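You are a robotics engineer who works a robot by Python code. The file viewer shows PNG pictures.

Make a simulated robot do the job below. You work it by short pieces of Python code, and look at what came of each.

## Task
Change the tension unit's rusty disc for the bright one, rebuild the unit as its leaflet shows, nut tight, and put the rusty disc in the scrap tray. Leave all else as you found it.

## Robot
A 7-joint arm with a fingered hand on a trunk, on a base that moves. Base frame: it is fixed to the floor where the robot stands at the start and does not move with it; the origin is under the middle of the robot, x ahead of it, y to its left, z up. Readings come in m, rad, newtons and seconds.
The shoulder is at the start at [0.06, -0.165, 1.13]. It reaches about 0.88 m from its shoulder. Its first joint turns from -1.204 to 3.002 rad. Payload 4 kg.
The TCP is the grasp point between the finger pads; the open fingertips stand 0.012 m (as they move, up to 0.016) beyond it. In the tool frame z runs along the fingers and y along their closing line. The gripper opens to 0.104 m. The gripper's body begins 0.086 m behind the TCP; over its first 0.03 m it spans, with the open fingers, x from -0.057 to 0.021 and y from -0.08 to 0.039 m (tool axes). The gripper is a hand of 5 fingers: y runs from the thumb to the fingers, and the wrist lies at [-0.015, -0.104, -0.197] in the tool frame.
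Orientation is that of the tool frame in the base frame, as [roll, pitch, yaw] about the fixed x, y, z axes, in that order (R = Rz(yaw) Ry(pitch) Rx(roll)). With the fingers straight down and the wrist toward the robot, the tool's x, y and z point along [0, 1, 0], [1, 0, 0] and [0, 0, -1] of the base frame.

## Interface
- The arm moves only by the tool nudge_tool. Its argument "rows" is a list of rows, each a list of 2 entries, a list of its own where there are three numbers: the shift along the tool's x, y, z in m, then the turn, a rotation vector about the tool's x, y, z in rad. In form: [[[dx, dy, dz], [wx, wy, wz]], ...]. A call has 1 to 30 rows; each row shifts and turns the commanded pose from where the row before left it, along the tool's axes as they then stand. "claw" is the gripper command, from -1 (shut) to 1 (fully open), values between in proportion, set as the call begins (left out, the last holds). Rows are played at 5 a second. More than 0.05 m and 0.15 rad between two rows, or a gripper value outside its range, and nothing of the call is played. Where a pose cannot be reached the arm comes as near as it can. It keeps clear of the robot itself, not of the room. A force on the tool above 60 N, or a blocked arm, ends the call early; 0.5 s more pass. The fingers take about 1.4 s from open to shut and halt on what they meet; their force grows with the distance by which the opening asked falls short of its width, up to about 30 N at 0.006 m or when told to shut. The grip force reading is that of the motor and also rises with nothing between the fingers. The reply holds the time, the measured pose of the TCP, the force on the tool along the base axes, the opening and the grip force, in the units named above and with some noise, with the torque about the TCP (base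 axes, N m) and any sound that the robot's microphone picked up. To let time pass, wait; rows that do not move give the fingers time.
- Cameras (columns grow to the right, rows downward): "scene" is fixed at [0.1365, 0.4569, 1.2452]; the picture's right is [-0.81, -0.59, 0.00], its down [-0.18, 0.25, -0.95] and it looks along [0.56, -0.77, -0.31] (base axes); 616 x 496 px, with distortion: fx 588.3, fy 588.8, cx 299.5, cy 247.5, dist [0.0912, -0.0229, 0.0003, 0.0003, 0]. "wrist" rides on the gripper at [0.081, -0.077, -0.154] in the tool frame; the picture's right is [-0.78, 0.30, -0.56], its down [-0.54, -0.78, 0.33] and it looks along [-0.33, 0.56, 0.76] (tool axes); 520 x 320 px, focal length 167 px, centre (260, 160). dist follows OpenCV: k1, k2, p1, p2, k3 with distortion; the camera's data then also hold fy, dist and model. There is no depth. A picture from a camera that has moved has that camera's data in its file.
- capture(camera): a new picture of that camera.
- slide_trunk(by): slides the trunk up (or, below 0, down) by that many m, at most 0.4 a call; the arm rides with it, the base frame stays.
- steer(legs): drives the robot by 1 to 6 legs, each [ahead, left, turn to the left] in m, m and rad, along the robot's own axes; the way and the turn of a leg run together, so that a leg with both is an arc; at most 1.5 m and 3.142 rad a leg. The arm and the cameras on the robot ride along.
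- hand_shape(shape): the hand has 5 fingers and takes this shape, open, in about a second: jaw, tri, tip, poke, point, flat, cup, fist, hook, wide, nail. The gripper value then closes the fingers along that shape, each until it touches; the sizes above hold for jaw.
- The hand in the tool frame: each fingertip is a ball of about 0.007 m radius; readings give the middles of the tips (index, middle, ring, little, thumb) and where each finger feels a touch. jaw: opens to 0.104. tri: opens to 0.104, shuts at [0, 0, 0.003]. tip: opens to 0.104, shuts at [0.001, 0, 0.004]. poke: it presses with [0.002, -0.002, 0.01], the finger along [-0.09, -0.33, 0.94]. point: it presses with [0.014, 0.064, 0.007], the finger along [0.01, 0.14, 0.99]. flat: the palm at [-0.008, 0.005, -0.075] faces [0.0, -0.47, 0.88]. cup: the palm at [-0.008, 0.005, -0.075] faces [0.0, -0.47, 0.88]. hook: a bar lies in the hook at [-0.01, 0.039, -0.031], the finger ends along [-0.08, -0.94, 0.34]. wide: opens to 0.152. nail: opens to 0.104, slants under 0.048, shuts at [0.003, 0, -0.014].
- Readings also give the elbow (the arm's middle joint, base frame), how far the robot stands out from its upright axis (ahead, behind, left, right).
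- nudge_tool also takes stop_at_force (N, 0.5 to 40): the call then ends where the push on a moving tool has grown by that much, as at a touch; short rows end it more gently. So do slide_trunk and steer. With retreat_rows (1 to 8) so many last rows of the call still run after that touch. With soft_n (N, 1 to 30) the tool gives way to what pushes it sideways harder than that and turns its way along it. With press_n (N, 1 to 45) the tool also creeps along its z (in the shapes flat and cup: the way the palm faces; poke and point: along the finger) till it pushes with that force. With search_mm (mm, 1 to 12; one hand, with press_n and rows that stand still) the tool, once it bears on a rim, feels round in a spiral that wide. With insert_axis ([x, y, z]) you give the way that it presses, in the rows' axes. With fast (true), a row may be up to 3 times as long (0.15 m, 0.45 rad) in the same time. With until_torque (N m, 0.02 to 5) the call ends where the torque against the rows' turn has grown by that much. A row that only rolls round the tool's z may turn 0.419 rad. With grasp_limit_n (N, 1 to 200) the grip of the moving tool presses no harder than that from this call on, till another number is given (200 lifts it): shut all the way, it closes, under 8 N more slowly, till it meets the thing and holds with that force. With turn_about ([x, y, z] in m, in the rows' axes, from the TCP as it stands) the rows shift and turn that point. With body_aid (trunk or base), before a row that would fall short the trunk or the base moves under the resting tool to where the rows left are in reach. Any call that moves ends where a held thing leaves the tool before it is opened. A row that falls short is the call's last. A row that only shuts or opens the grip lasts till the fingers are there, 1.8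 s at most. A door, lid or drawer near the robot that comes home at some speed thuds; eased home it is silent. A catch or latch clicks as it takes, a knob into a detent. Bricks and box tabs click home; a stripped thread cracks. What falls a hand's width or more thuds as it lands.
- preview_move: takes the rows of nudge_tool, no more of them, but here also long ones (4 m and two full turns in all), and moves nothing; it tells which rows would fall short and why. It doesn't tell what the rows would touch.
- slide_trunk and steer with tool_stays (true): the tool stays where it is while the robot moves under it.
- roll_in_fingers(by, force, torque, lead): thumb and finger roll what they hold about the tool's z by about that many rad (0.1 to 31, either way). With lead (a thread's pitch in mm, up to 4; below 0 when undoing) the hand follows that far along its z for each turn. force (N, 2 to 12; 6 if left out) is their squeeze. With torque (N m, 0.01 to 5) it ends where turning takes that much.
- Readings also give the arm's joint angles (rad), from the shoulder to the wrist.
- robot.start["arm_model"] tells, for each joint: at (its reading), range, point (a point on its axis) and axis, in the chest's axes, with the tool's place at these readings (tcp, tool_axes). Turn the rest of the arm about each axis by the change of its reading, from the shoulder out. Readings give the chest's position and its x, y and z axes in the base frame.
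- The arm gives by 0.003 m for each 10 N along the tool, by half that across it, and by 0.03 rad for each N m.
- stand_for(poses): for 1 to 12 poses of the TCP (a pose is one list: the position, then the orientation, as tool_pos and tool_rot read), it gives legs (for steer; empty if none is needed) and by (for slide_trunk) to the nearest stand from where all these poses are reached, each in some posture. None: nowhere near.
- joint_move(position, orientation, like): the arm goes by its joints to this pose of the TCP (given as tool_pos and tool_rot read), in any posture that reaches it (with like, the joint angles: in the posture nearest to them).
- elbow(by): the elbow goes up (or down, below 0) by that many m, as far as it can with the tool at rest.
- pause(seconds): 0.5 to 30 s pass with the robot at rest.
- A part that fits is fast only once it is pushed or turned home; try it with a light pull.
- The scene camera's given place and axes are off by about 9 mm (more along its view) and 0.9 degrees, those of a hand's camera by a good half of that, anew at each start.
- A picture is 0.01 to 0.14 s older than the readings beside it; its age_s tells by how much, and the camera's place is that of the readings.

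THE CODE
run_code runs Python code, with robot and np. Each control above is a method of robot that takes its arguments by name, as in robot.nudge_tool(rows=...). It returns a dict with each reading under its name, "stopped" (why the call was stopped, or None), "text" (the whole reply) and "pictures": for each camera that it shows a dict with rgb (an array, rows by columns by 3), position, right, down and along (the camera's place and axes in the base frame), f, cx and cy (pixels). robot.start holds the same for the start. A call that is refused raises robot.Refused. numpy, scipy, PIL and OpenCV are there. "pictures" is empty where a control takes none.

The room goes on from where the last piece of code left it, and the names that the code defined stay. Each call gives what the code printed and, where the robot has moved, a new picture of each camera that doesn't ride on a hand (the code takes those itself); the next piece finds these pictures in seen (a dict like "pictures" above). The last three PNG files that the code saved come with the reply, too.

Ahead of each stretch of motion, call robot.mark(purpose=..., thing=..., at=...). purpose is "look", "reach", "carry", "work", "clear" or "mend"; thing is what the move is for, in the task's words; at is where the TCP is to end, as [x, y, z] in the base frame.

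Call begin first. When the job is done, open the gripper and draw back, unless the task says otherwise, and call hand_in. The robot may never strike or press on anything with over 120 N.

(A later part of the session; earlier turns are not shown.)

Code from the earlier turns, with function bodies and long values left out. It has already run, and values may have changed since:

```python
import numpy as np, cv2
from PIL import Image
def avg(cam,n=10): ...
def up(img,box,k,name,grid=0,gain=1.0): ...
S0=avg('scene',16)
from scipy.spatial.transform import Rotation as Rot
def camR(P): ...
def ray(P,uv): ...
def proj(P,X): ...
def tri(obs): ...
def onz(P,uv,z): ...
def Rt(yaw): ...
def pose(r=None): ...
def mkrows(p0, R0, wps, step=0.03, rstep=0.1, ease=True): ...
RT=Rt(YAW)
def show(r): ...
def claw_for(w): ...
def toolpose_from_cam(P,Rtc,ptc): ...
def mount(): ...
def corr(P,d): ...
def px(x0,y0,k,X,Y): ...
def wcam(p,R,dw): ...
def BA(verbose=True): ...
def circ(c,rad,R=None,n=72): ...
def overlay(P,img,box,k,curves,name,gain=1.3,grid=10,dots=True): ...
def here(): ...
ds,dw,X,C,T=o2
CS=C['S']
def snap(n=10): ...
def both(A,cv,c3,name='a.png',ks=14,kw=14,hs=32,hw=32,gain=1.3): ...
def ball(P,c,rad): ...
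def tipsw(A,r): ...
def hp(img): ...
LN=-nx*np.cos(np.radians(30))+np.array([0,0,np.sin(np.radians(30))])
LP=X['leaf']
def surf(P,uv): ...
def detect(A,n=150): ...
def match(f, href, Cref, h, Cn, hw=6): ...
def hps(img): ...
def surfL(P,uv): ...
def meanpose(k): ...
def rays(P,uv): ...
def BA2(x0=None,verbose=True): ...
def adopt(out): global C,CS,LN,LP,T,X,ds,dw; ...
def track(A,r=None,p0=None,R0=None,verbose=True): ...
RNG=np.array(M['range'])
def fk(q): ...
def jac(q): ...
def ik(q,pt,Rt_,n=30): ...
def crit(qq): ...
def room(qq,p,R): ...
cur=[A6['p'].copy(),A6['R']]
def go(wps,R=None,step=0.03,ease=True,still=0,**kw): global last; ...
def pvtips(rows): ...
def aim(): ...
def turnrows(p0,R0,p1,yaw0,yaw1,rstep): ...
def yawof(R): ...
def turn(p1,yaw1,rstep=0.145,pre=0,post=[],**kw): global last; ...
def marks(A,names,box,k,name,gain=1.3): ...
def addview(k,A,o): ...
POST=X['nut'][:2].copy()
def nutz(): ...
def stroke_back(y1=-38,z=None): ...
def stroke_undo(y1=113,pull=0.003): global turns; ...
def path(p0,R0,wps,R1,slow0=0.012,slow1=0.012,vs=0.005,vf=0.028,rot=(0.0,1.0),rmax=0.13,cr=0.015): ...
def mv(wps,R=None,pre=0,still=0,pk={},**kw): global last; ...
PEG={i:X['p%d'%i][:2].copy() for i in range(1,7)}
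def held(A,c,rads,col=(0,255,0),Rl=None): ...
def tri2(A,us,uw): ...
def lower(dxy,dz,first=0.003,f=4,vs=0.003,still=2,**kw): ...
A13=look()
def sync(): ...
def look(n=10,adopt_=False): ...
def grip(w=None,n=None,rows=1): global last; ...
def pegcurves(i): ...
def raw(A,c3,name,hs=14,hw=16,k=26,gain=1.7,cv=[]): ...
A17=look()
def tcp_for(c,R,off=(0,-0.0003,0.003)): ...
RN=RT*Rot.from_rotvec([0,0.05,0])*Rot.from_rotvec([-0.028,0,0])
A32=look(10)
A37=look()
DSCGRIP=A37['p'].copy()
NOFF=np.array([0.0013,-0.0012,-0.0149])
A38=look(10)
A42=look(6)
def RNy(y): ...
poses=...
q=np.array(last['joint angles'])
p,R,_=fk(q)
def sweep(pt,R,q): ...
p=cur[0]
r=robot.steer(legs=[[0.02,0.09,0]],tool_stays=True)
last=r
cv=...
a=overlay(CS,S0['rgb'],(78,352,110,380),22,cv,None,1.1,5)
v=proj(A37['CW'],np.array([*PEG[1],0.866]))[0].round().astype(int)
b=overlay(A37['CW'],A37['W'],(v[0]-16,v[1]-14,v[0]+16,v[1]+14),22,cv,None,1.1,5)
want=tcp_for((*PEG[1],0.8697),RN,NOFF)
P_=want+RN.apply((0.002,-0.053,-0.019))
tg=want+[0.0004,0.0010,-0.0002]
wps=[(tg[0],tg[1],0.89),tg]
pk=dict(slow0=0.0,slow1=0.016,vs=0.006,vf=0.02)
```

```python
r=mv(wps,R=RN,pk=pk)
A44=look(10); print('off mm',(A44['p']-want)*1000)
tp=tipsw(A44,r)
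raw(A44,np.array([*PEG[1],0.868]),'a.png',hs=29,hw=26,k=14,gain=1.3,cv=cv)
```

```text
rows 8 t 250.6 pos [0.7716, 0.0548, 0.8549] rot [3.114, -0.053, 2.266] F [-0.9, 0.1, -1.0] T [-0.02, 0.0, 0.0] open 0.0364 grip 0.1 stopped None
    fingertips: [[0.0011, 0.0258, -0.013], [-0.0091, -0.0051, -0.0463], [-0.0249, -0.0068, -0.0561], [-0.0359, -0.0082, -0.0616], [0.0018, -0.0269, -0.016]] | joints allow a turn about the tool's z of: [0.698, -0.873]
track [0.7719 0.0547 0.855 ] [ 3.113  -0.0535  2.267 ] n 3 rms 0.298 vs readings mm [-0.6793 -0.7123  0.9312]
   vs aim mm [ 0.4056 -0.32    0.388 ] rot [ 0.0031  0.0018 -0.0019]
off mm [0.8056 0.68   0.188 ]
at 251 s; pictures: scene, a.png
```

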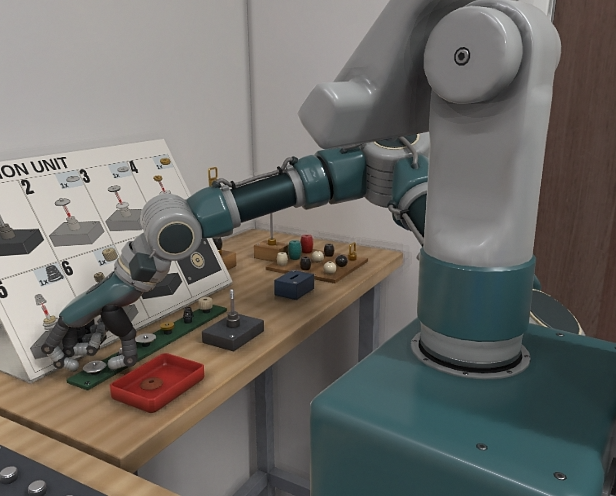

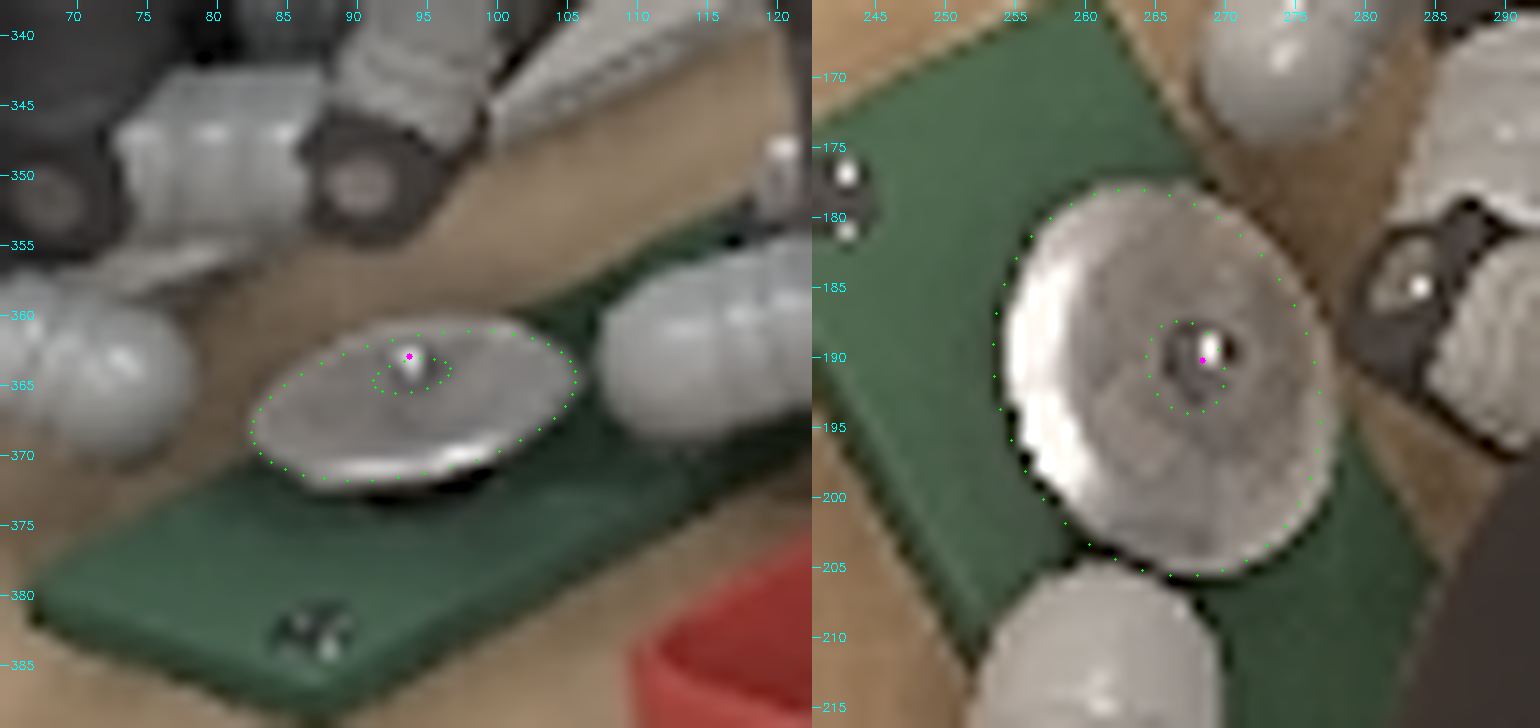

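```python
r=mv([cur[0]+[-0.0003,-0.0004,0.0003]],R=RN,still=5,claw=-1,grasp_limit_n=4)
A45=look(8)
raw(A45,np.array([*PEG[1],0.868]),'b.png',hs=24,hw=22,k=16,gain=1.3,cv=[])
```

```text
rows 6 t 252.5 pos [0.7725, 0.0526, 0.8562] rot [3.113, -0.054, 2.269] F [0.4, -0.6, 2.1] T [-0.02, 0.02, 0.01] open 0.0219 grip 3.9 stopped None
    mean force: [-0.62, -0.38, 2.51] | fingertips: [[0.0036, 0.0172, -0.0133], [-0.0085, -0.0026, -0.0536], [-0.0252, -0.0059, -0.0617], [-0.0377, -0.0077, -0.067], [0.0021, -0.0199, -0.0148]] | touch: [[-0.0006, 0.0133, -0.009], -, -, -, [0.0022, -0.0142, -0.0088]] | joints allow a turn about the tool's z of: [0.698, -0.873]
track [0.7718 0.0536 0.8563] [ 3.1133 -0.0533  2.2681] n 3 rms 0.297 vs readings mm [-0.5206  0.12    0.941 ]
   vs aim mm [ 0.5494 -1.0334  1.4409] rot [ 0.0027  0.0019 -0.0009]
at 253 s; pictures: scene, b.png
```

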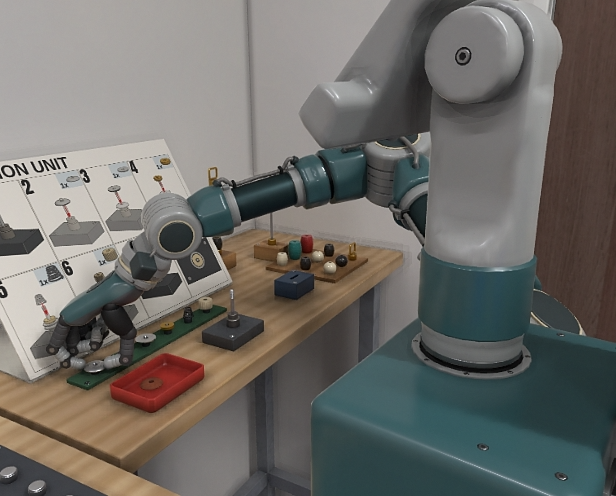

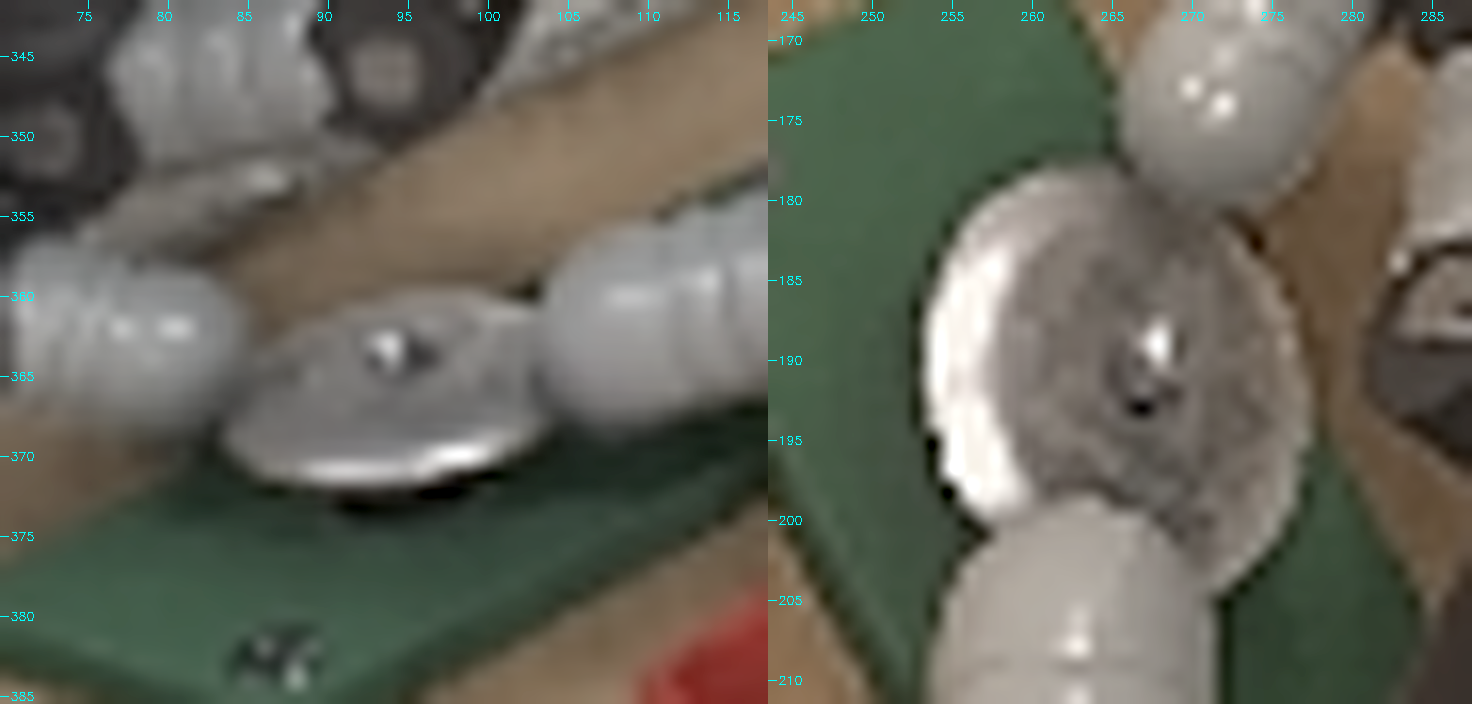

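```python
DOFF=np.array([0.0009,-0.002,-0.009])
tg=tcp_for((*POST,0.9328),RN,DOFF)+[0,0.0008,0]; print(tg)
robot.mark(purpose='carry',thing='bright disc',at=[tg[0],tg[1],0.881])
p=cur[0]
r=mv([(p[0],p[1],0.895),(0.745,-0.02,0.94),(tg[0],tg[1],0.948),tg],R=RN,pk=dict(slow0=0.010,slow1=0.006,vs=0.004,vf=0.026,cr=0.015))
A46=look(12)
def postcurves(): return [(circ([*POST,0.9275],0.002,n=14),(255,0,255)),(circ([*POST,0.8897],0.007,n=30),(0,255,255))]
Rl=RN.inv()*Rot.from_euler('x',np.pi)
raw(A46,np.array([*POST,0.926]),'a.png',hs=17,hw=20,k=20,cv=postcurves()+held(A46,DOFF,[(0,0.0143),(-0.003,0.0034)],Rl=Rl),gain=1.3)
```

```text
[ 0.6988 -0.1365  0.9238]
rows 18 t 256.4 pos [0.6982, -0.1392, 0.9242] rot [3.115, -0.054, 2.269] F [0.0, -0.4, -0.3] T [0.05, 0.01, 0.0] open 0.0219 grip 4.5 stopped None
    fingertips: [[0.0025, 0.0175, -0.0129], [-0.009, -0.0029, -0.0557], [-0.0254, -0.0043, -0.0624], [-0.0369, -0.0057, -0.0681], [0.0021, -0.0199, -0.0148]] | touch: [[-0.0003, 0.0132, -0.0081], -, -, -, [0.0019, -0.0154, -0.0094]] | joints allow a turn about the tool's z of: [2.793, -2.269]
track [ 0.6981 -0.1376  0.9248] [ 3.1147 -0.0534  2.269 ] n 59 rms 0.131 vs readings mm [0.6016 0.4518 1.1401]
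   vs aim mm [-0.7094 -1.0811  0.9861] rot [0.0018 0.003  0.0001]
at 256 s; pictures: scene, a.png
```

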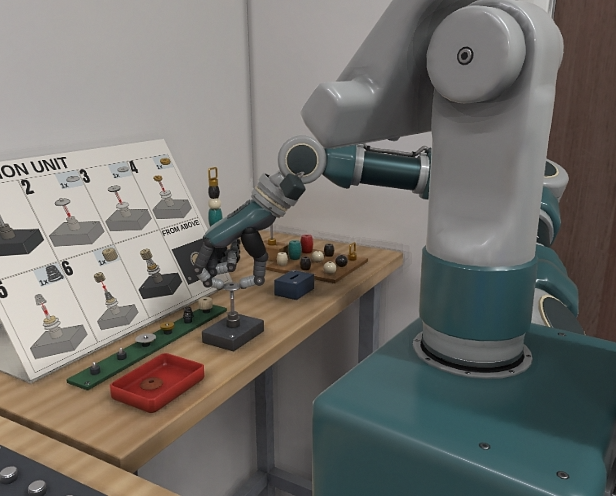

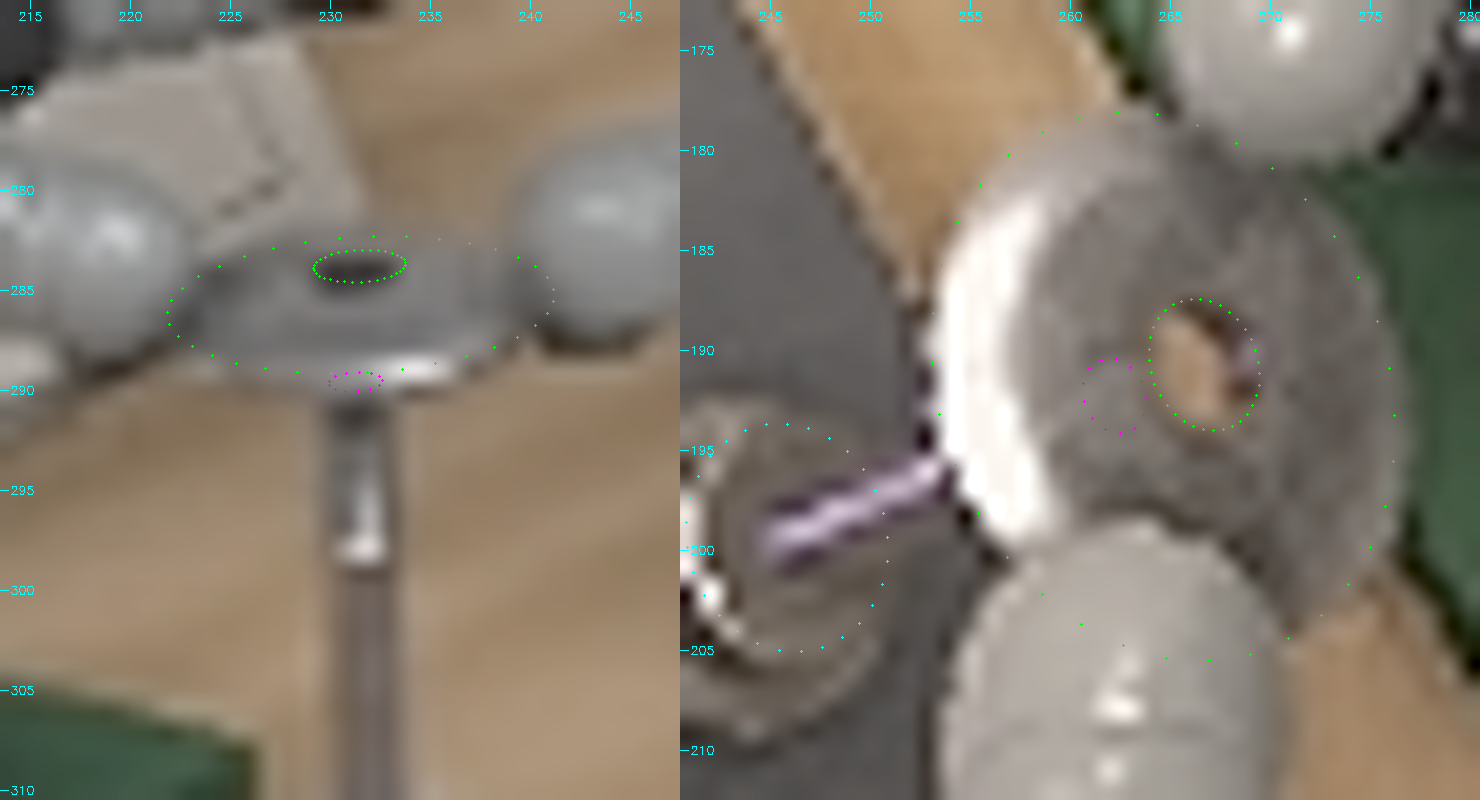

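```python
print(tri([(CS,(231.4,289.6)),(A13['CW'],(156.0,179.0)),(A17['CW'],(197.4,258.8)),(A38['CW'],(288.8,179.3)),(A32['CW'],(287.3,180.8))]))
Xd=tri2(A46,(231.3,284.1),(266.8,190.8)); print((POST-Xd[:2])*1000)
```

```text
(array([ 0.6971, -0.1387,  0.9282]), [0.0009, 0.0003, 0.0005, 0.0003, 0.0012])
point [ 0.6966 -0.1389  0.9361] miss [0.0, 0.0] in tool mm [  0.5382  -1.6369 -11.3406]
[0.1394 0.4776]
at 256 s; pictures: none, as the robot has not moved
```

```python
r=lower(np.array([0.0003,0.0004]),0.011,first=0.002,f=2,vs=0.0013,still=0)
A47=look(8)
raw(A47,np.array([*POST,0.922]),'a.png',hs=17,hw=20,k=20,cv=[],gain=1.3)
```

```text
rows 9 t 258.7 pos [0.6976, -0.1381, 0.913] rot [3.113, -0.054, 2.266] F [-0.2, 0.3, 0.2] T [0.02, -0.02, 0.02] open 0.0219 grip 4.4 stopped None
    fingertips: [[0.0025, 0.0175, -0.0129], [-0.009, -0.0029, -0.0557], [-0.0254, -0.0043, -0.0624], [-0.0369, -0.0057, -0.0681], [0.0021, -0.0199, -0.0148]] | touch: [[-0.0001, 0.0109, -0.0088], -, -, -, [0.0017, -0.0148, -0.009]] | joints allow a turn about the tool's z of: [2.967, -2.443]
track [ 0.6986 -0.1375  0.9137] [ 3.1136 -0.0539  2.267 ] n 59 rms 0.138 vs readings mm [ 0.5056 -0.5234  1.0389]
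   vs aim mm [-0.4966 -1.4081  0.8847] rot [ 0.003   0.0025 -0.0019]
at 259 s; pictures: scene, a.png
```

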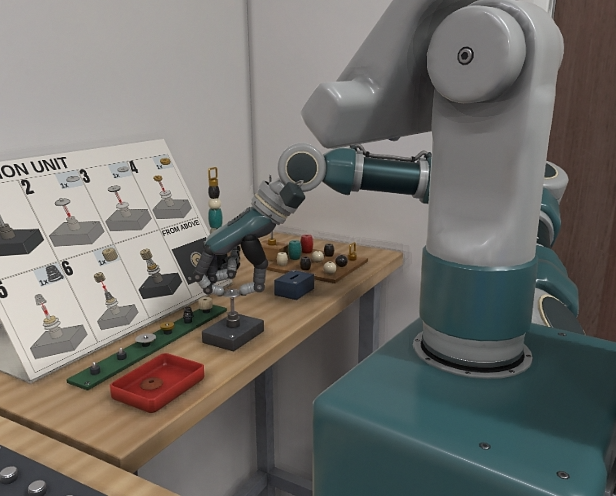

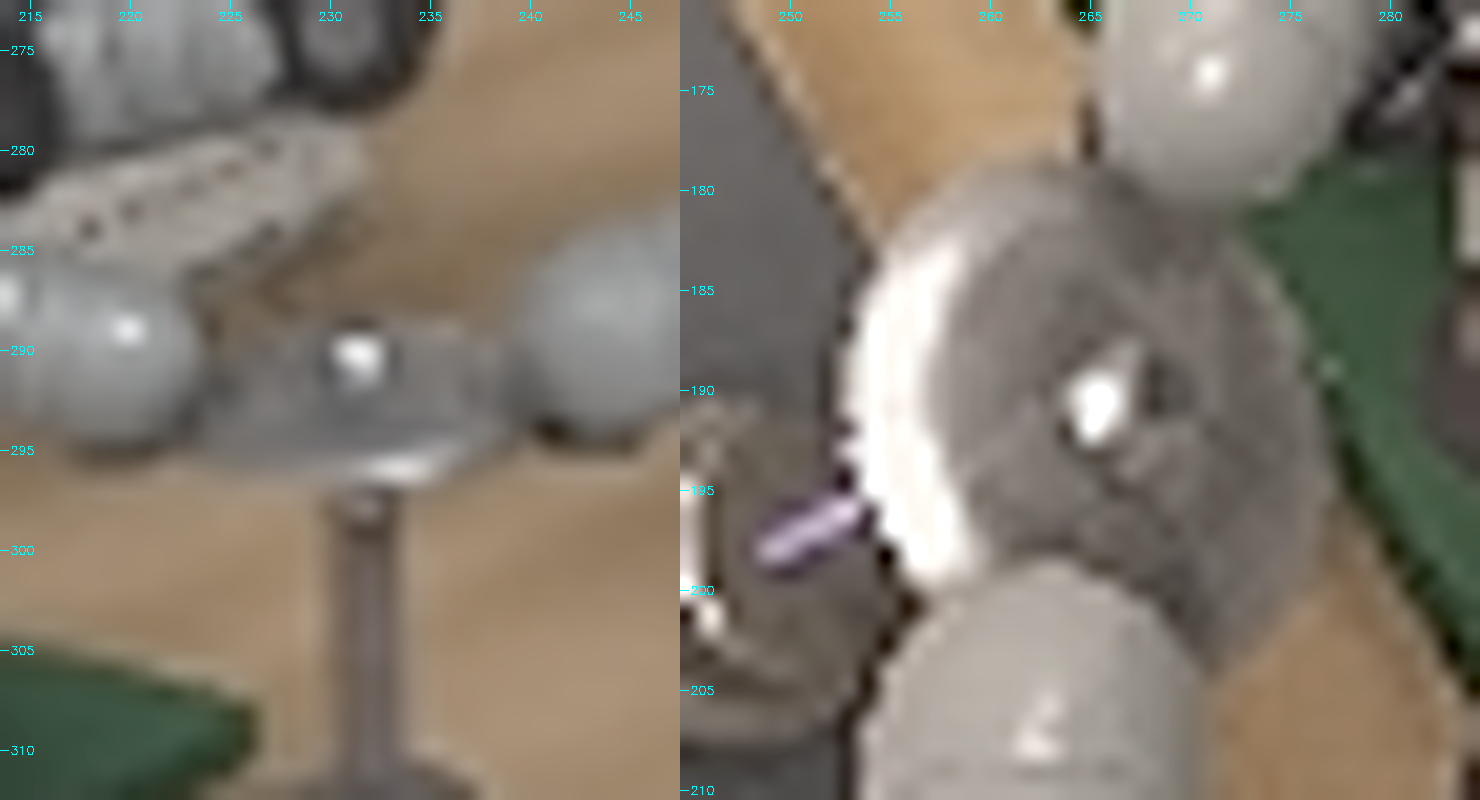

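```python
r=lower(np.array([0,0]),0.0325,first=0,f=3,vs=0.004,still=2)
A48=look(8)
raw(A48,np.array([*POST,0.896]),'a.png',hs=22,hw=23,k=17,gain=1.3,cv=[(circ([*POST,0.8907],0.0143,n=36),(0,255,0))])
```

```text
rows 11 t 259.9 pos [0.6989, -0.1374, 0.9066] rot [3.114, -0.052, 2.269] F [0.0, 0.0, 0.5] T [0.01, -0.02, 0.03] open 0.0219 grip 4.5 stopped stopped in row 4: the force on the tool changed by as much as was asked; the commanded pose now lies on the row's line, as far along as the tool got
    fingertips: [[0.0029, 0.0171, -0.0142], [-0.009, -0.0029, -0.0557], [-0.0254, -0.0043, -0.0624], [-0.0369, -0.0057, -0.0681], [0.0021, -0.0199, -0.0148]] | touch: [[-0.0002, 0.0114, -0.0094], -, -, -, [0.0026, -0.0147, -0.0087]] | joints allow a turn about the tool's z of: [2.967, -2.443] | stopped in row 4: the force on the tool changed by as much as was asked; the commanded pose now lies on the row's line, as far along as the tool got
track [ 0.6992 -0.1371  0.9075] [ 3.1143 -0.0534  2.2673] n 58 rms 0.136 vs readings mm [0.0012 0.0595 0.1227]
   vs aim mm [ 0.1209 -0.9478 27.1916] rot [ 0.0022  0.0027 -0.0016]
at 260 s; pictures: scene, a.png
```

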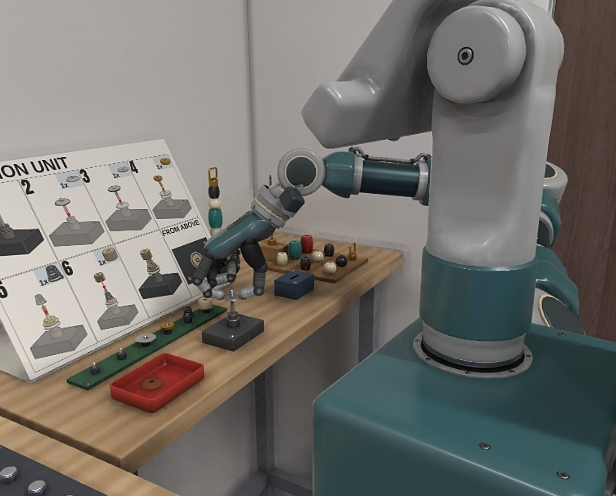

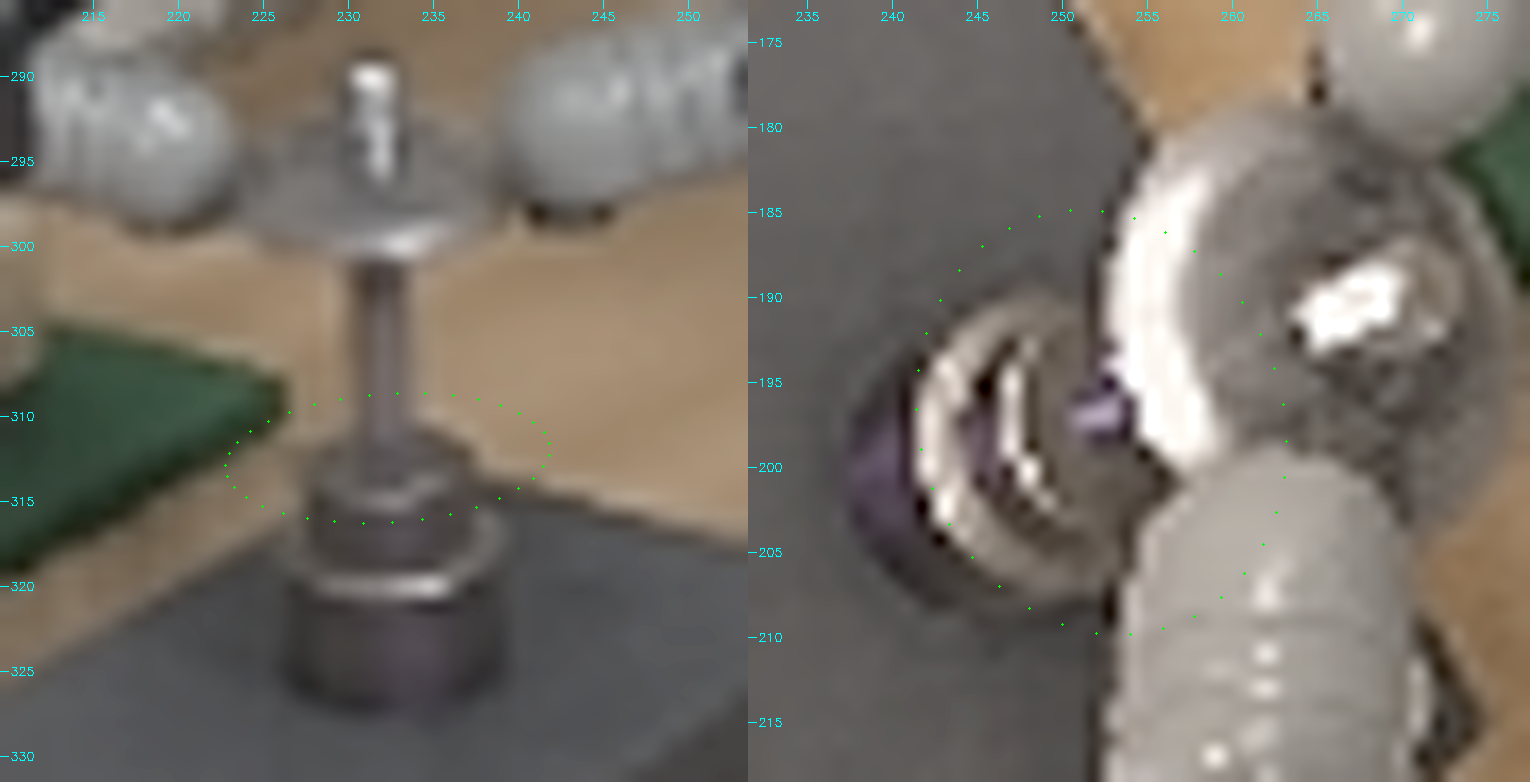

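```python
sync(); print('actual',A48['p'])
dz=A48['p'][2]-0.8812
r=lower(np.array([-0.0007,-0.0001]),dz,first=0.001,f=3.5,vs=0.003,still=2)
A49=look(8)
raw(A49,np.array([*POST,0.896]),'a.png',hs=22,hw=23,k=17,gain=1.3,cv=[(circ([*POST,0.8907],0.0143,n=36),(0,255,0))])
```

```text
aim [ 0.6989 -0.1364  0.907 ] [ 3.1134 -0.05    2.2686]
actual [ 0.6992 -0.1371  0.9075]
rows 11 t 262.3 pos [0.698, -0.1378, 0.8829] rot [3.114, -0.055, 2.268] F [1.7, -2.5, 2.7] T [0.02, 0.06, 0.03] open 0.0219 grip 4.3 stopped None
    mean force: [1.38, -1.73, 1.7] | fingertips: [[0.0039, 0.0169, -0.013], [-0.009, -0.0029, -0.0557], [-0.0254, -0.0043, -0.0624], [-0.0369, -0.0057, -0.0681], [0.0021, -0.0199, -0.0148]] | touch: [[0.0004, 0.0128, -0.0084], -, -, -, [0.0024, -0.015, -0.0089]] | joints allow a turn about the tool's z of: [2.967, -2.793]
track [ 0.6976 -0.1369  0.8825] [ 3.114  -0.0537  2.2673] n 56 rms 0.144 vs readings mm [-0.4385 -0.1128  0.2804]
   vs aim mm [-0.6742 -0.3742  1.7762] rot [ 0.0025  0.0028 -0.0013]
at 262 s; pictures: scene, a.png
```

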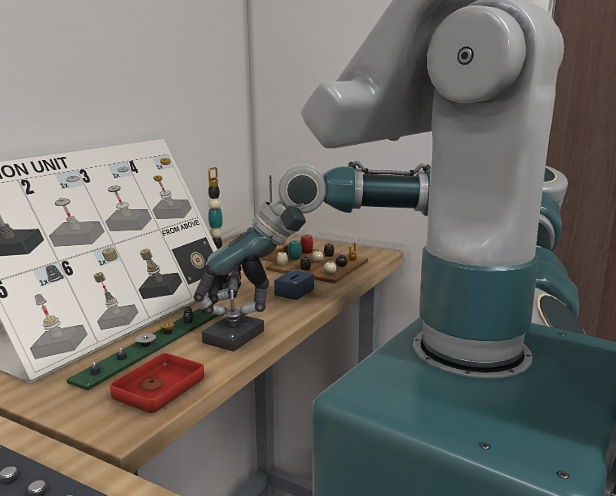

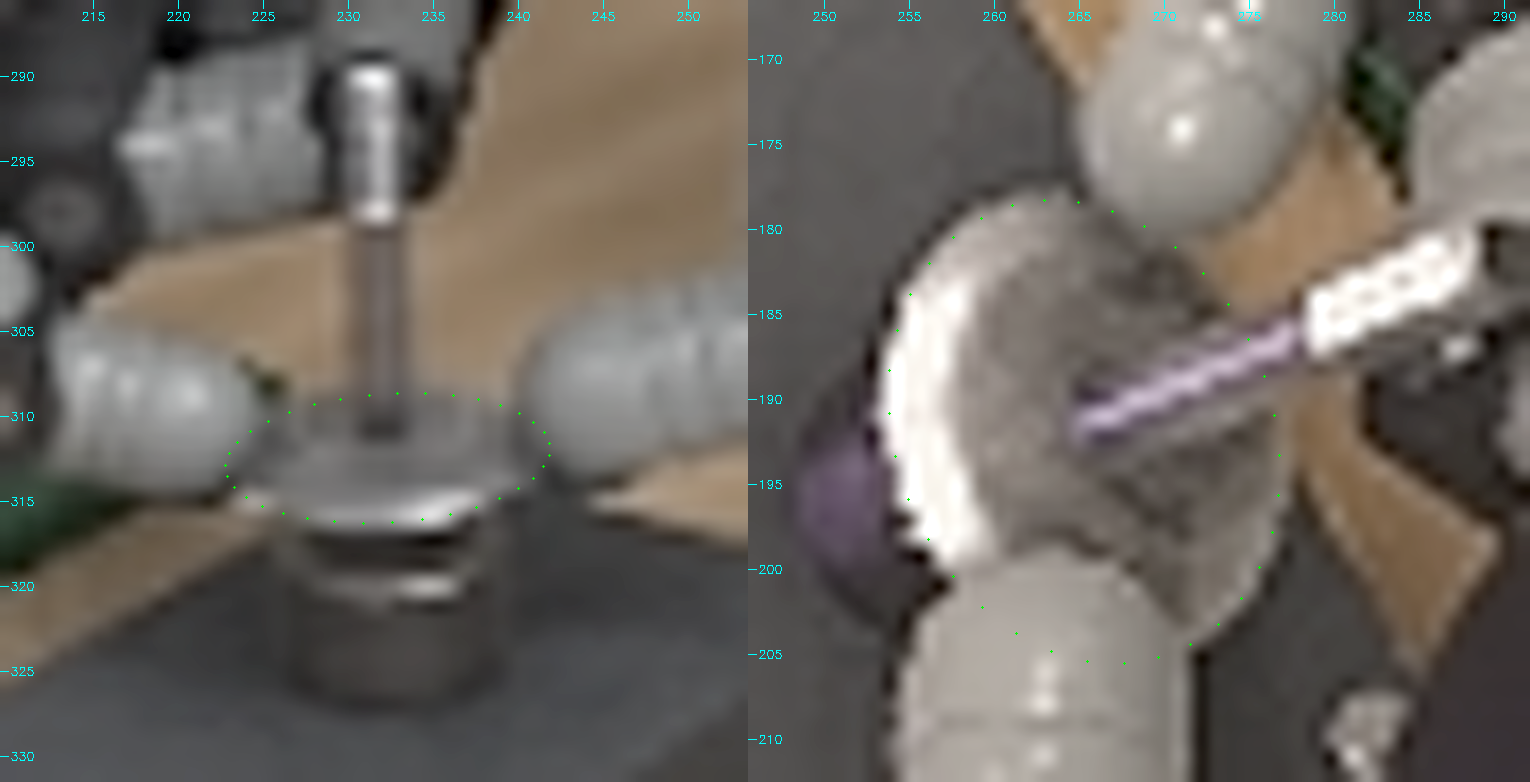

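```python
robot.mark(purpose='clear',thing='bright disc',at=cur[0].tolist())
grip(0.037)
want=tcp_for((*PEG[3],0.8720),RN,NOFF); print(want,DSCGRIP)
tg=want+[0.0002,0.0008,-0.0003]
robot.mark(purpose='reach',thing='grey upper disc of the tension unit',at=want.tolist())
p=cur[0]
r=mv([(p[0],p[1],0.945),(tg[0],tg[1],0.92),tg],R=RN,pk=dict(slow0=0.02,slow1=0.012,vs=0.007,cr=0.012))
A50=look(10); print('off mm',(A50['p']-want)*1000)
raw(A50,np.array([*PEG[3],0.870]),'a.png',hs=28,hw=26,k=14,gain=1.3,cv=[(circ([*PEG[3],0.8683],0.0143,n=36),(0,255,0))])
up(A50['S'],(212,282,254,332),18,'b.png',5,1.4)
```

```text
t 263.8 pos [0.696, -0.1377, 0.8803] rot [3.113, -0.054, 2.269] F [-0.1, 0.2, -0.3] T [0.01, -0.02, -0.01] open 0.0368 grip 0.2 stopped None
    mean force: [0.55, -0.73, 1.05] | fingertips: [[0.0015, 0.0261, -0.0125], [-0.0087, -0.0026, -0.0462], [-0.0245, -0.0073, -0.0554], [-0.0367, -0.0084, -0.0624], [0.0025, -0.0254, -0.015]] | joints allow a turn about the tool's z of: [2.967, -2.793]
[ 0.7794 -0.0372  0.8571] [ 0.7788 -0.0365  0.8585]
rows 15 t 267.2 pos [0.7808, -0.037, 0.8579] rot [3.113, -0.054, 2.269] F [0.1, -0.3, 0.1] T [-0.02, -0.01, 0.01] open 0.0368 grip 0.1 stopped None
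    fingertips: [[0.0015, 0.0261, -0.0125], [-0.0087, -0.0046, -0.0463], [-0.0254, -0.0074, -0.0548], [-0.0367, -0.0084, -0.0624], [0.0025, -0.0254, -0.015]] | joints allow a turn about the tool's z of: [1.571, -1.222]
track [ 0.7793 -0.0362  0.8586] [ 3.1119 -0.0525  2.2691] n 15 rms 0.192 vs readings mm [-1.5791 -0.1618  1.3688]
   vs aim mm [-0.2706  0.173   1.7901] rot [0.0031 0.0003 0.0001]
off mm [-0.0706  0.973   1.4901]
at 267 s; pictures: scene, a.png, b.png
```

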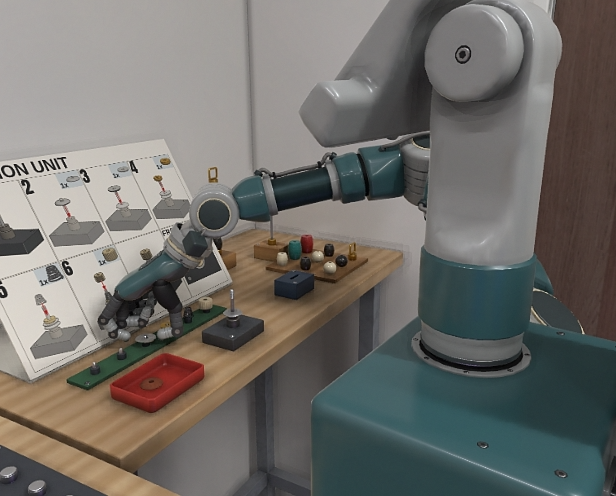

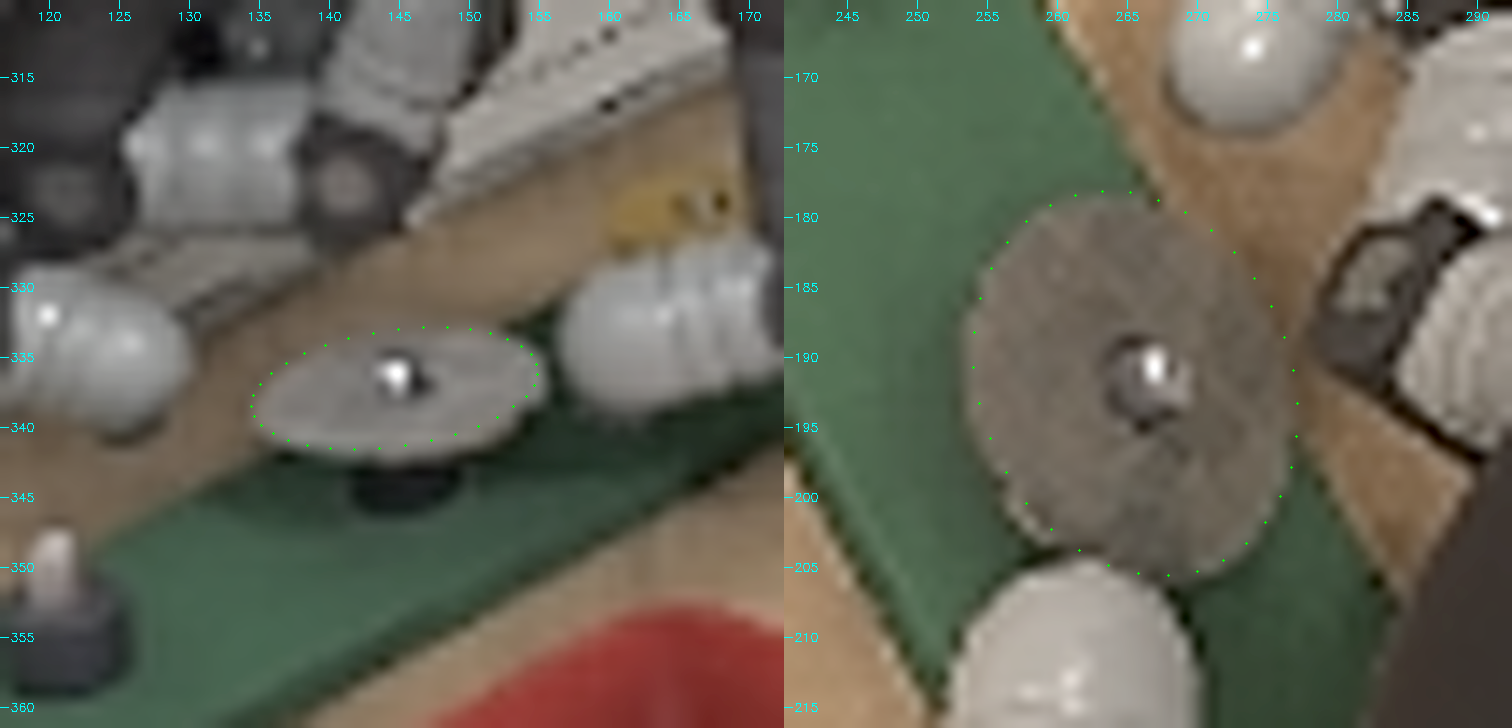

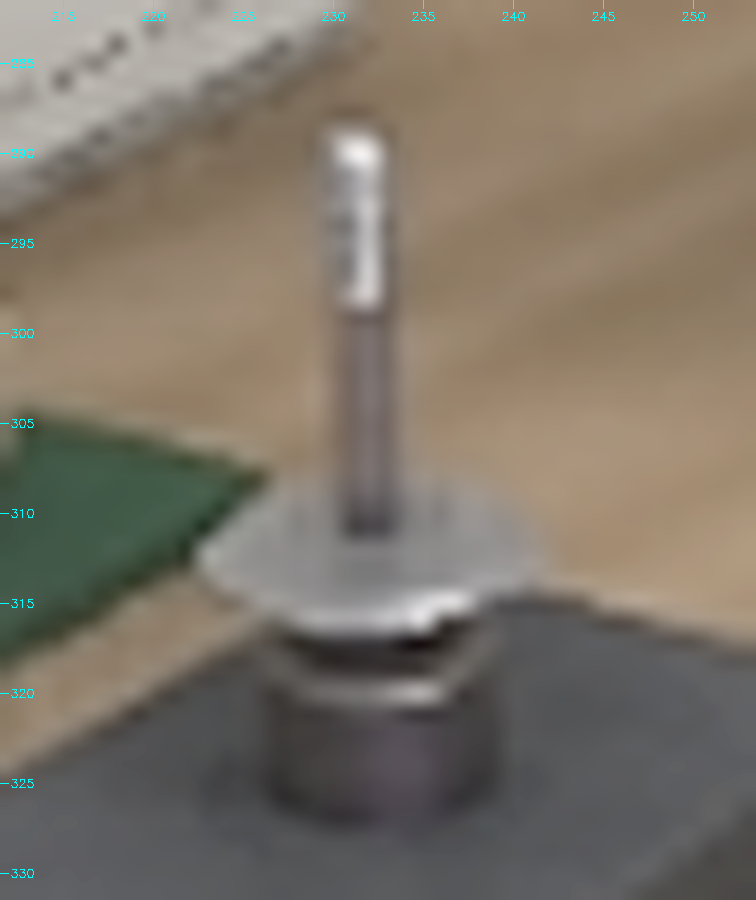

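```python
r=mv([cur[0]+[-0.0004,-0.0010,-0.0017]],R=RN)
A51=look(6); print('off mm',(A51['p']-want)*1000)
raw(A51,np.array([*PEG[3],0.870]),'b.png',hs=28,hw=26,k=14,gain=1.3,cv=[(circ([*PEG[3],0.8683],0.0143,n=36),(0,255,0))])
if abs(A51['p'][2]-want[2])<0.001:
    r=grip(n=4,rows=3)
    A52=look(8)
    raw(A52,np.array([*PEG[3],0.870]),'a.png',hs=22,hw=22,k=17,gain=1.3,cv=[])
```

```text
rows 1 t 267.8 pos [0.7787, -0.0381, 0.8568] rot [3.115, -0.055, 2.268] F [0.1, 0.1, -0.2] T [0.03, 0.02, 0.02] open 0.0368 grip 0.0 stopped None
    fingertips: [[0.0015, 0.0261, -0.0125], [-0.0087, -0.0046, -0.0463], [-0.0254, -0.0074, -0.0548], [-0.0367, -0.0084, -0.0624], [0.0025, -0.0254, -0.015]] | joints allow a turn about the tool's z of: [1.571, -1.222]
track [ 0.7788 -0.0371  0.8569] [ 3.1134 -0.052   2.2675] n 15 rms 0.178 vs readings mm [-0.2163 -0.1487  0.8388]
   vs aim mm [-0.3505  0.2672  1.7847] rot [ 0.0017  0.0011 -0.0014]
off mm [-0.5505  0.0672 -0.2153]
t 269.5 pos [0.7794, -0.0375, 0.858] rot [3.113, -0.055, 2.268] F [0.4, -0.6, 3.4] T [0.01, 0.03, -0.01] open 0.0223 grip 4.5 stopped None
    mean force: [0.01, -0.27, 1.03] | fingertips: [[0.003, 0.0172, -0.014], [-0.0081, -0.0043, -0.0542], [-0.0261, -0.0054, -0.062], [-0.036, -0.007, -0.067], [0.0022, -0.0198, -0.0155]] | touch: [[0.0025, 0.0131, -0.0093], -, -, -, [0.0026, -0.0146, -0.0099]] | joints allow a turn about the tool's z of: [1.571, -1.222]
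track [ 0.7787 -0.0373  0.8575] [ 3.1122 -0.0526  2.268 ] n 14 rms 0.176 vs readings mm [-0.4641  0.121   0.026 ]
   vs aim mm [-0.4968  0.0991  2.4544] rot [ 0.0029  0.0006 -0.001 ]
at 269 s; pictures: scene, b.png, a.png
```

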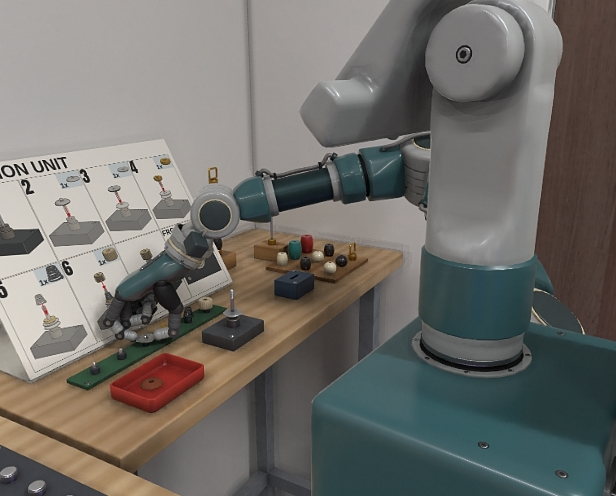

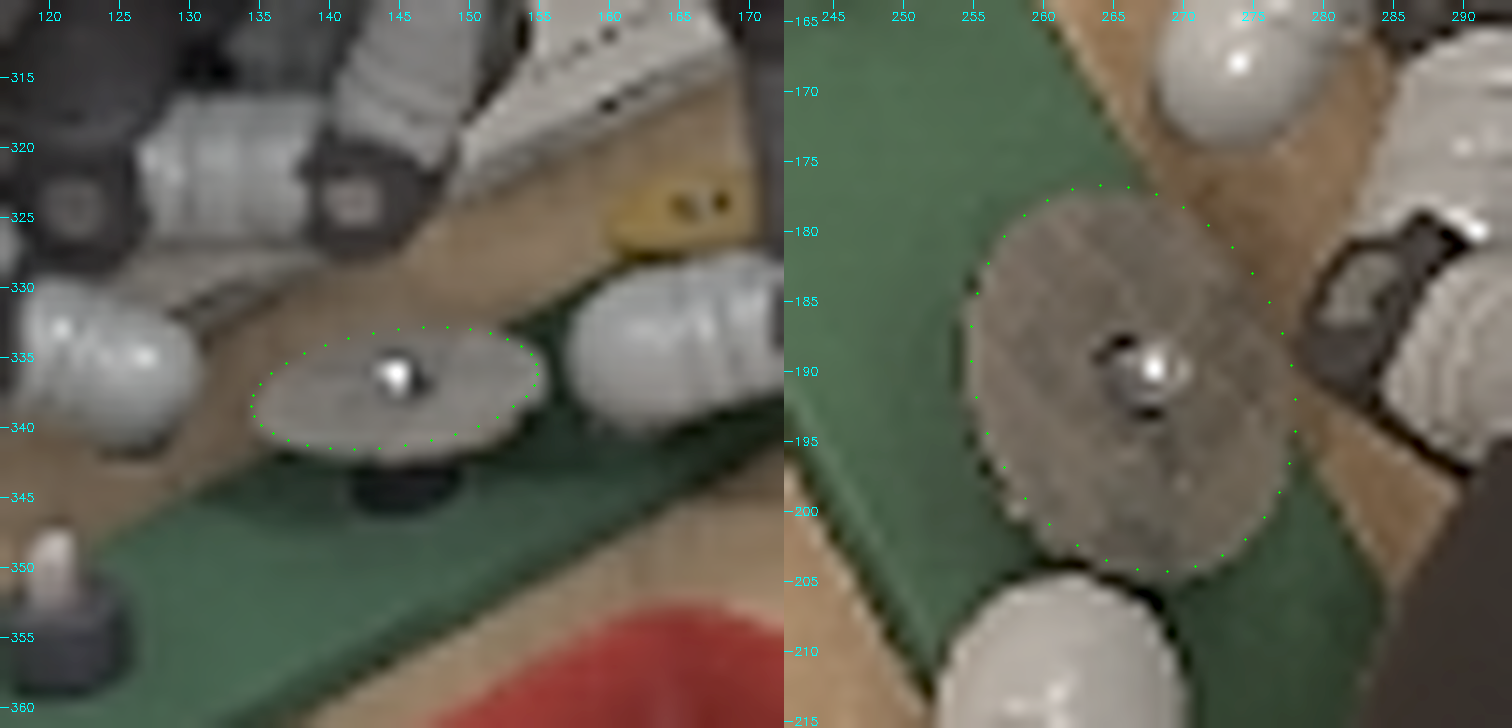

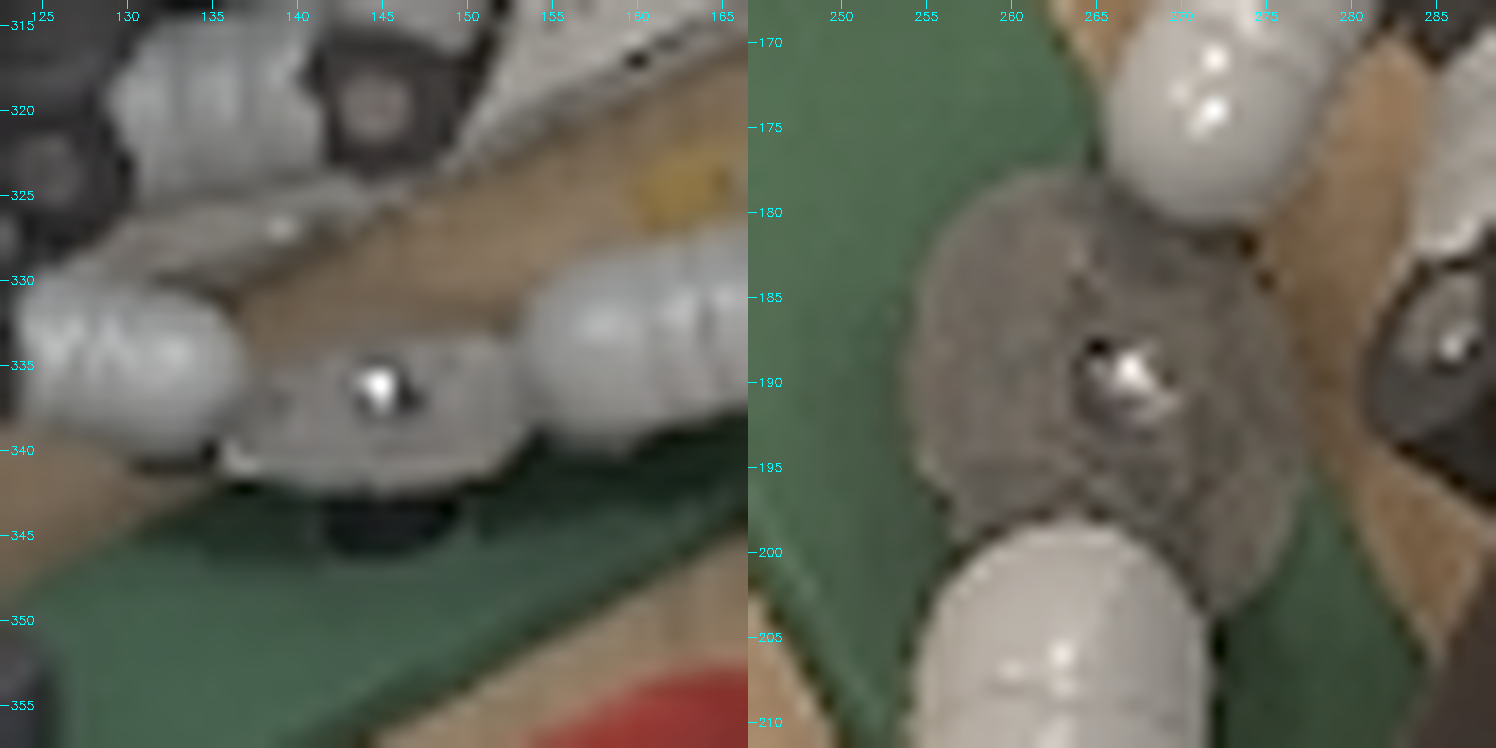

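```python
DOFF=np.array([0.0007,-0.0019,-0.0096])
tg=tcp_for((*POST,0.9355),RN,DOFF)+[0.0004,0.0007,-0.0008]; print(tg)
robot.mark(purpose='carry',thing='grey upper disc of the tension unit',at=[tg[0],tg[1],0.888])
p=cur[0]
r=mv([(p[0],p[1],0.905),(0.75,-0.075,0.945),(tg[0],tg[1],0.95),tg],R=RN,pk=dict(slow0=0.012,slow1=0.006,vs=0.004,vf=0.026,cr=0.015))
A53=look(12)
raw(A53,np.array([*POST,0.928]),'a.png',hs=17,hw=20,k=20,cv=postcurves()[:1]+held(A53,DOFF,[(0,0.0143),(0,0.0034)],Rl=Rl),gain=1.3)
```

```text
[ 0.699  -0.1365  0.9251]
rows 16 t 273.0 pos [0.6993, -0.1382, 0.9247] rot [3.112, -0.054, 2.268] F [-0.2, 0.5, -0.2] T [0.03, 0.0, 0.0] open 0.0217 grip 3.8 stopped None
    fingertips: [[0.0033, 0.017, -0.0129], [-0.0089, -0.0029, -0.0547], [-0.0261, -0.0054, -0.062], [-0.0368, -0.0069, -0.067], [0.0022, -0.0198, -0.0155]] | touch: [[-0.0004, 0.0132, -0.008], -, -, -, [0.0028, -0.0143, -0.0095]] | joints allow a turn about the tool's z of: [2.793, -2.269]
track [ 0.6994 -0.1371  0.9258] [ 3.1147 -0.0531  2.269 ] n 60 rms 0.13 vs readings mm [0.1058 0.2494 0.9778]
   vs aim mm [ 0.4443 -0.5862  0.6901] rot [0.0017 0.0028 0.0001]
at 273 s; pictures: scene, a.png
```

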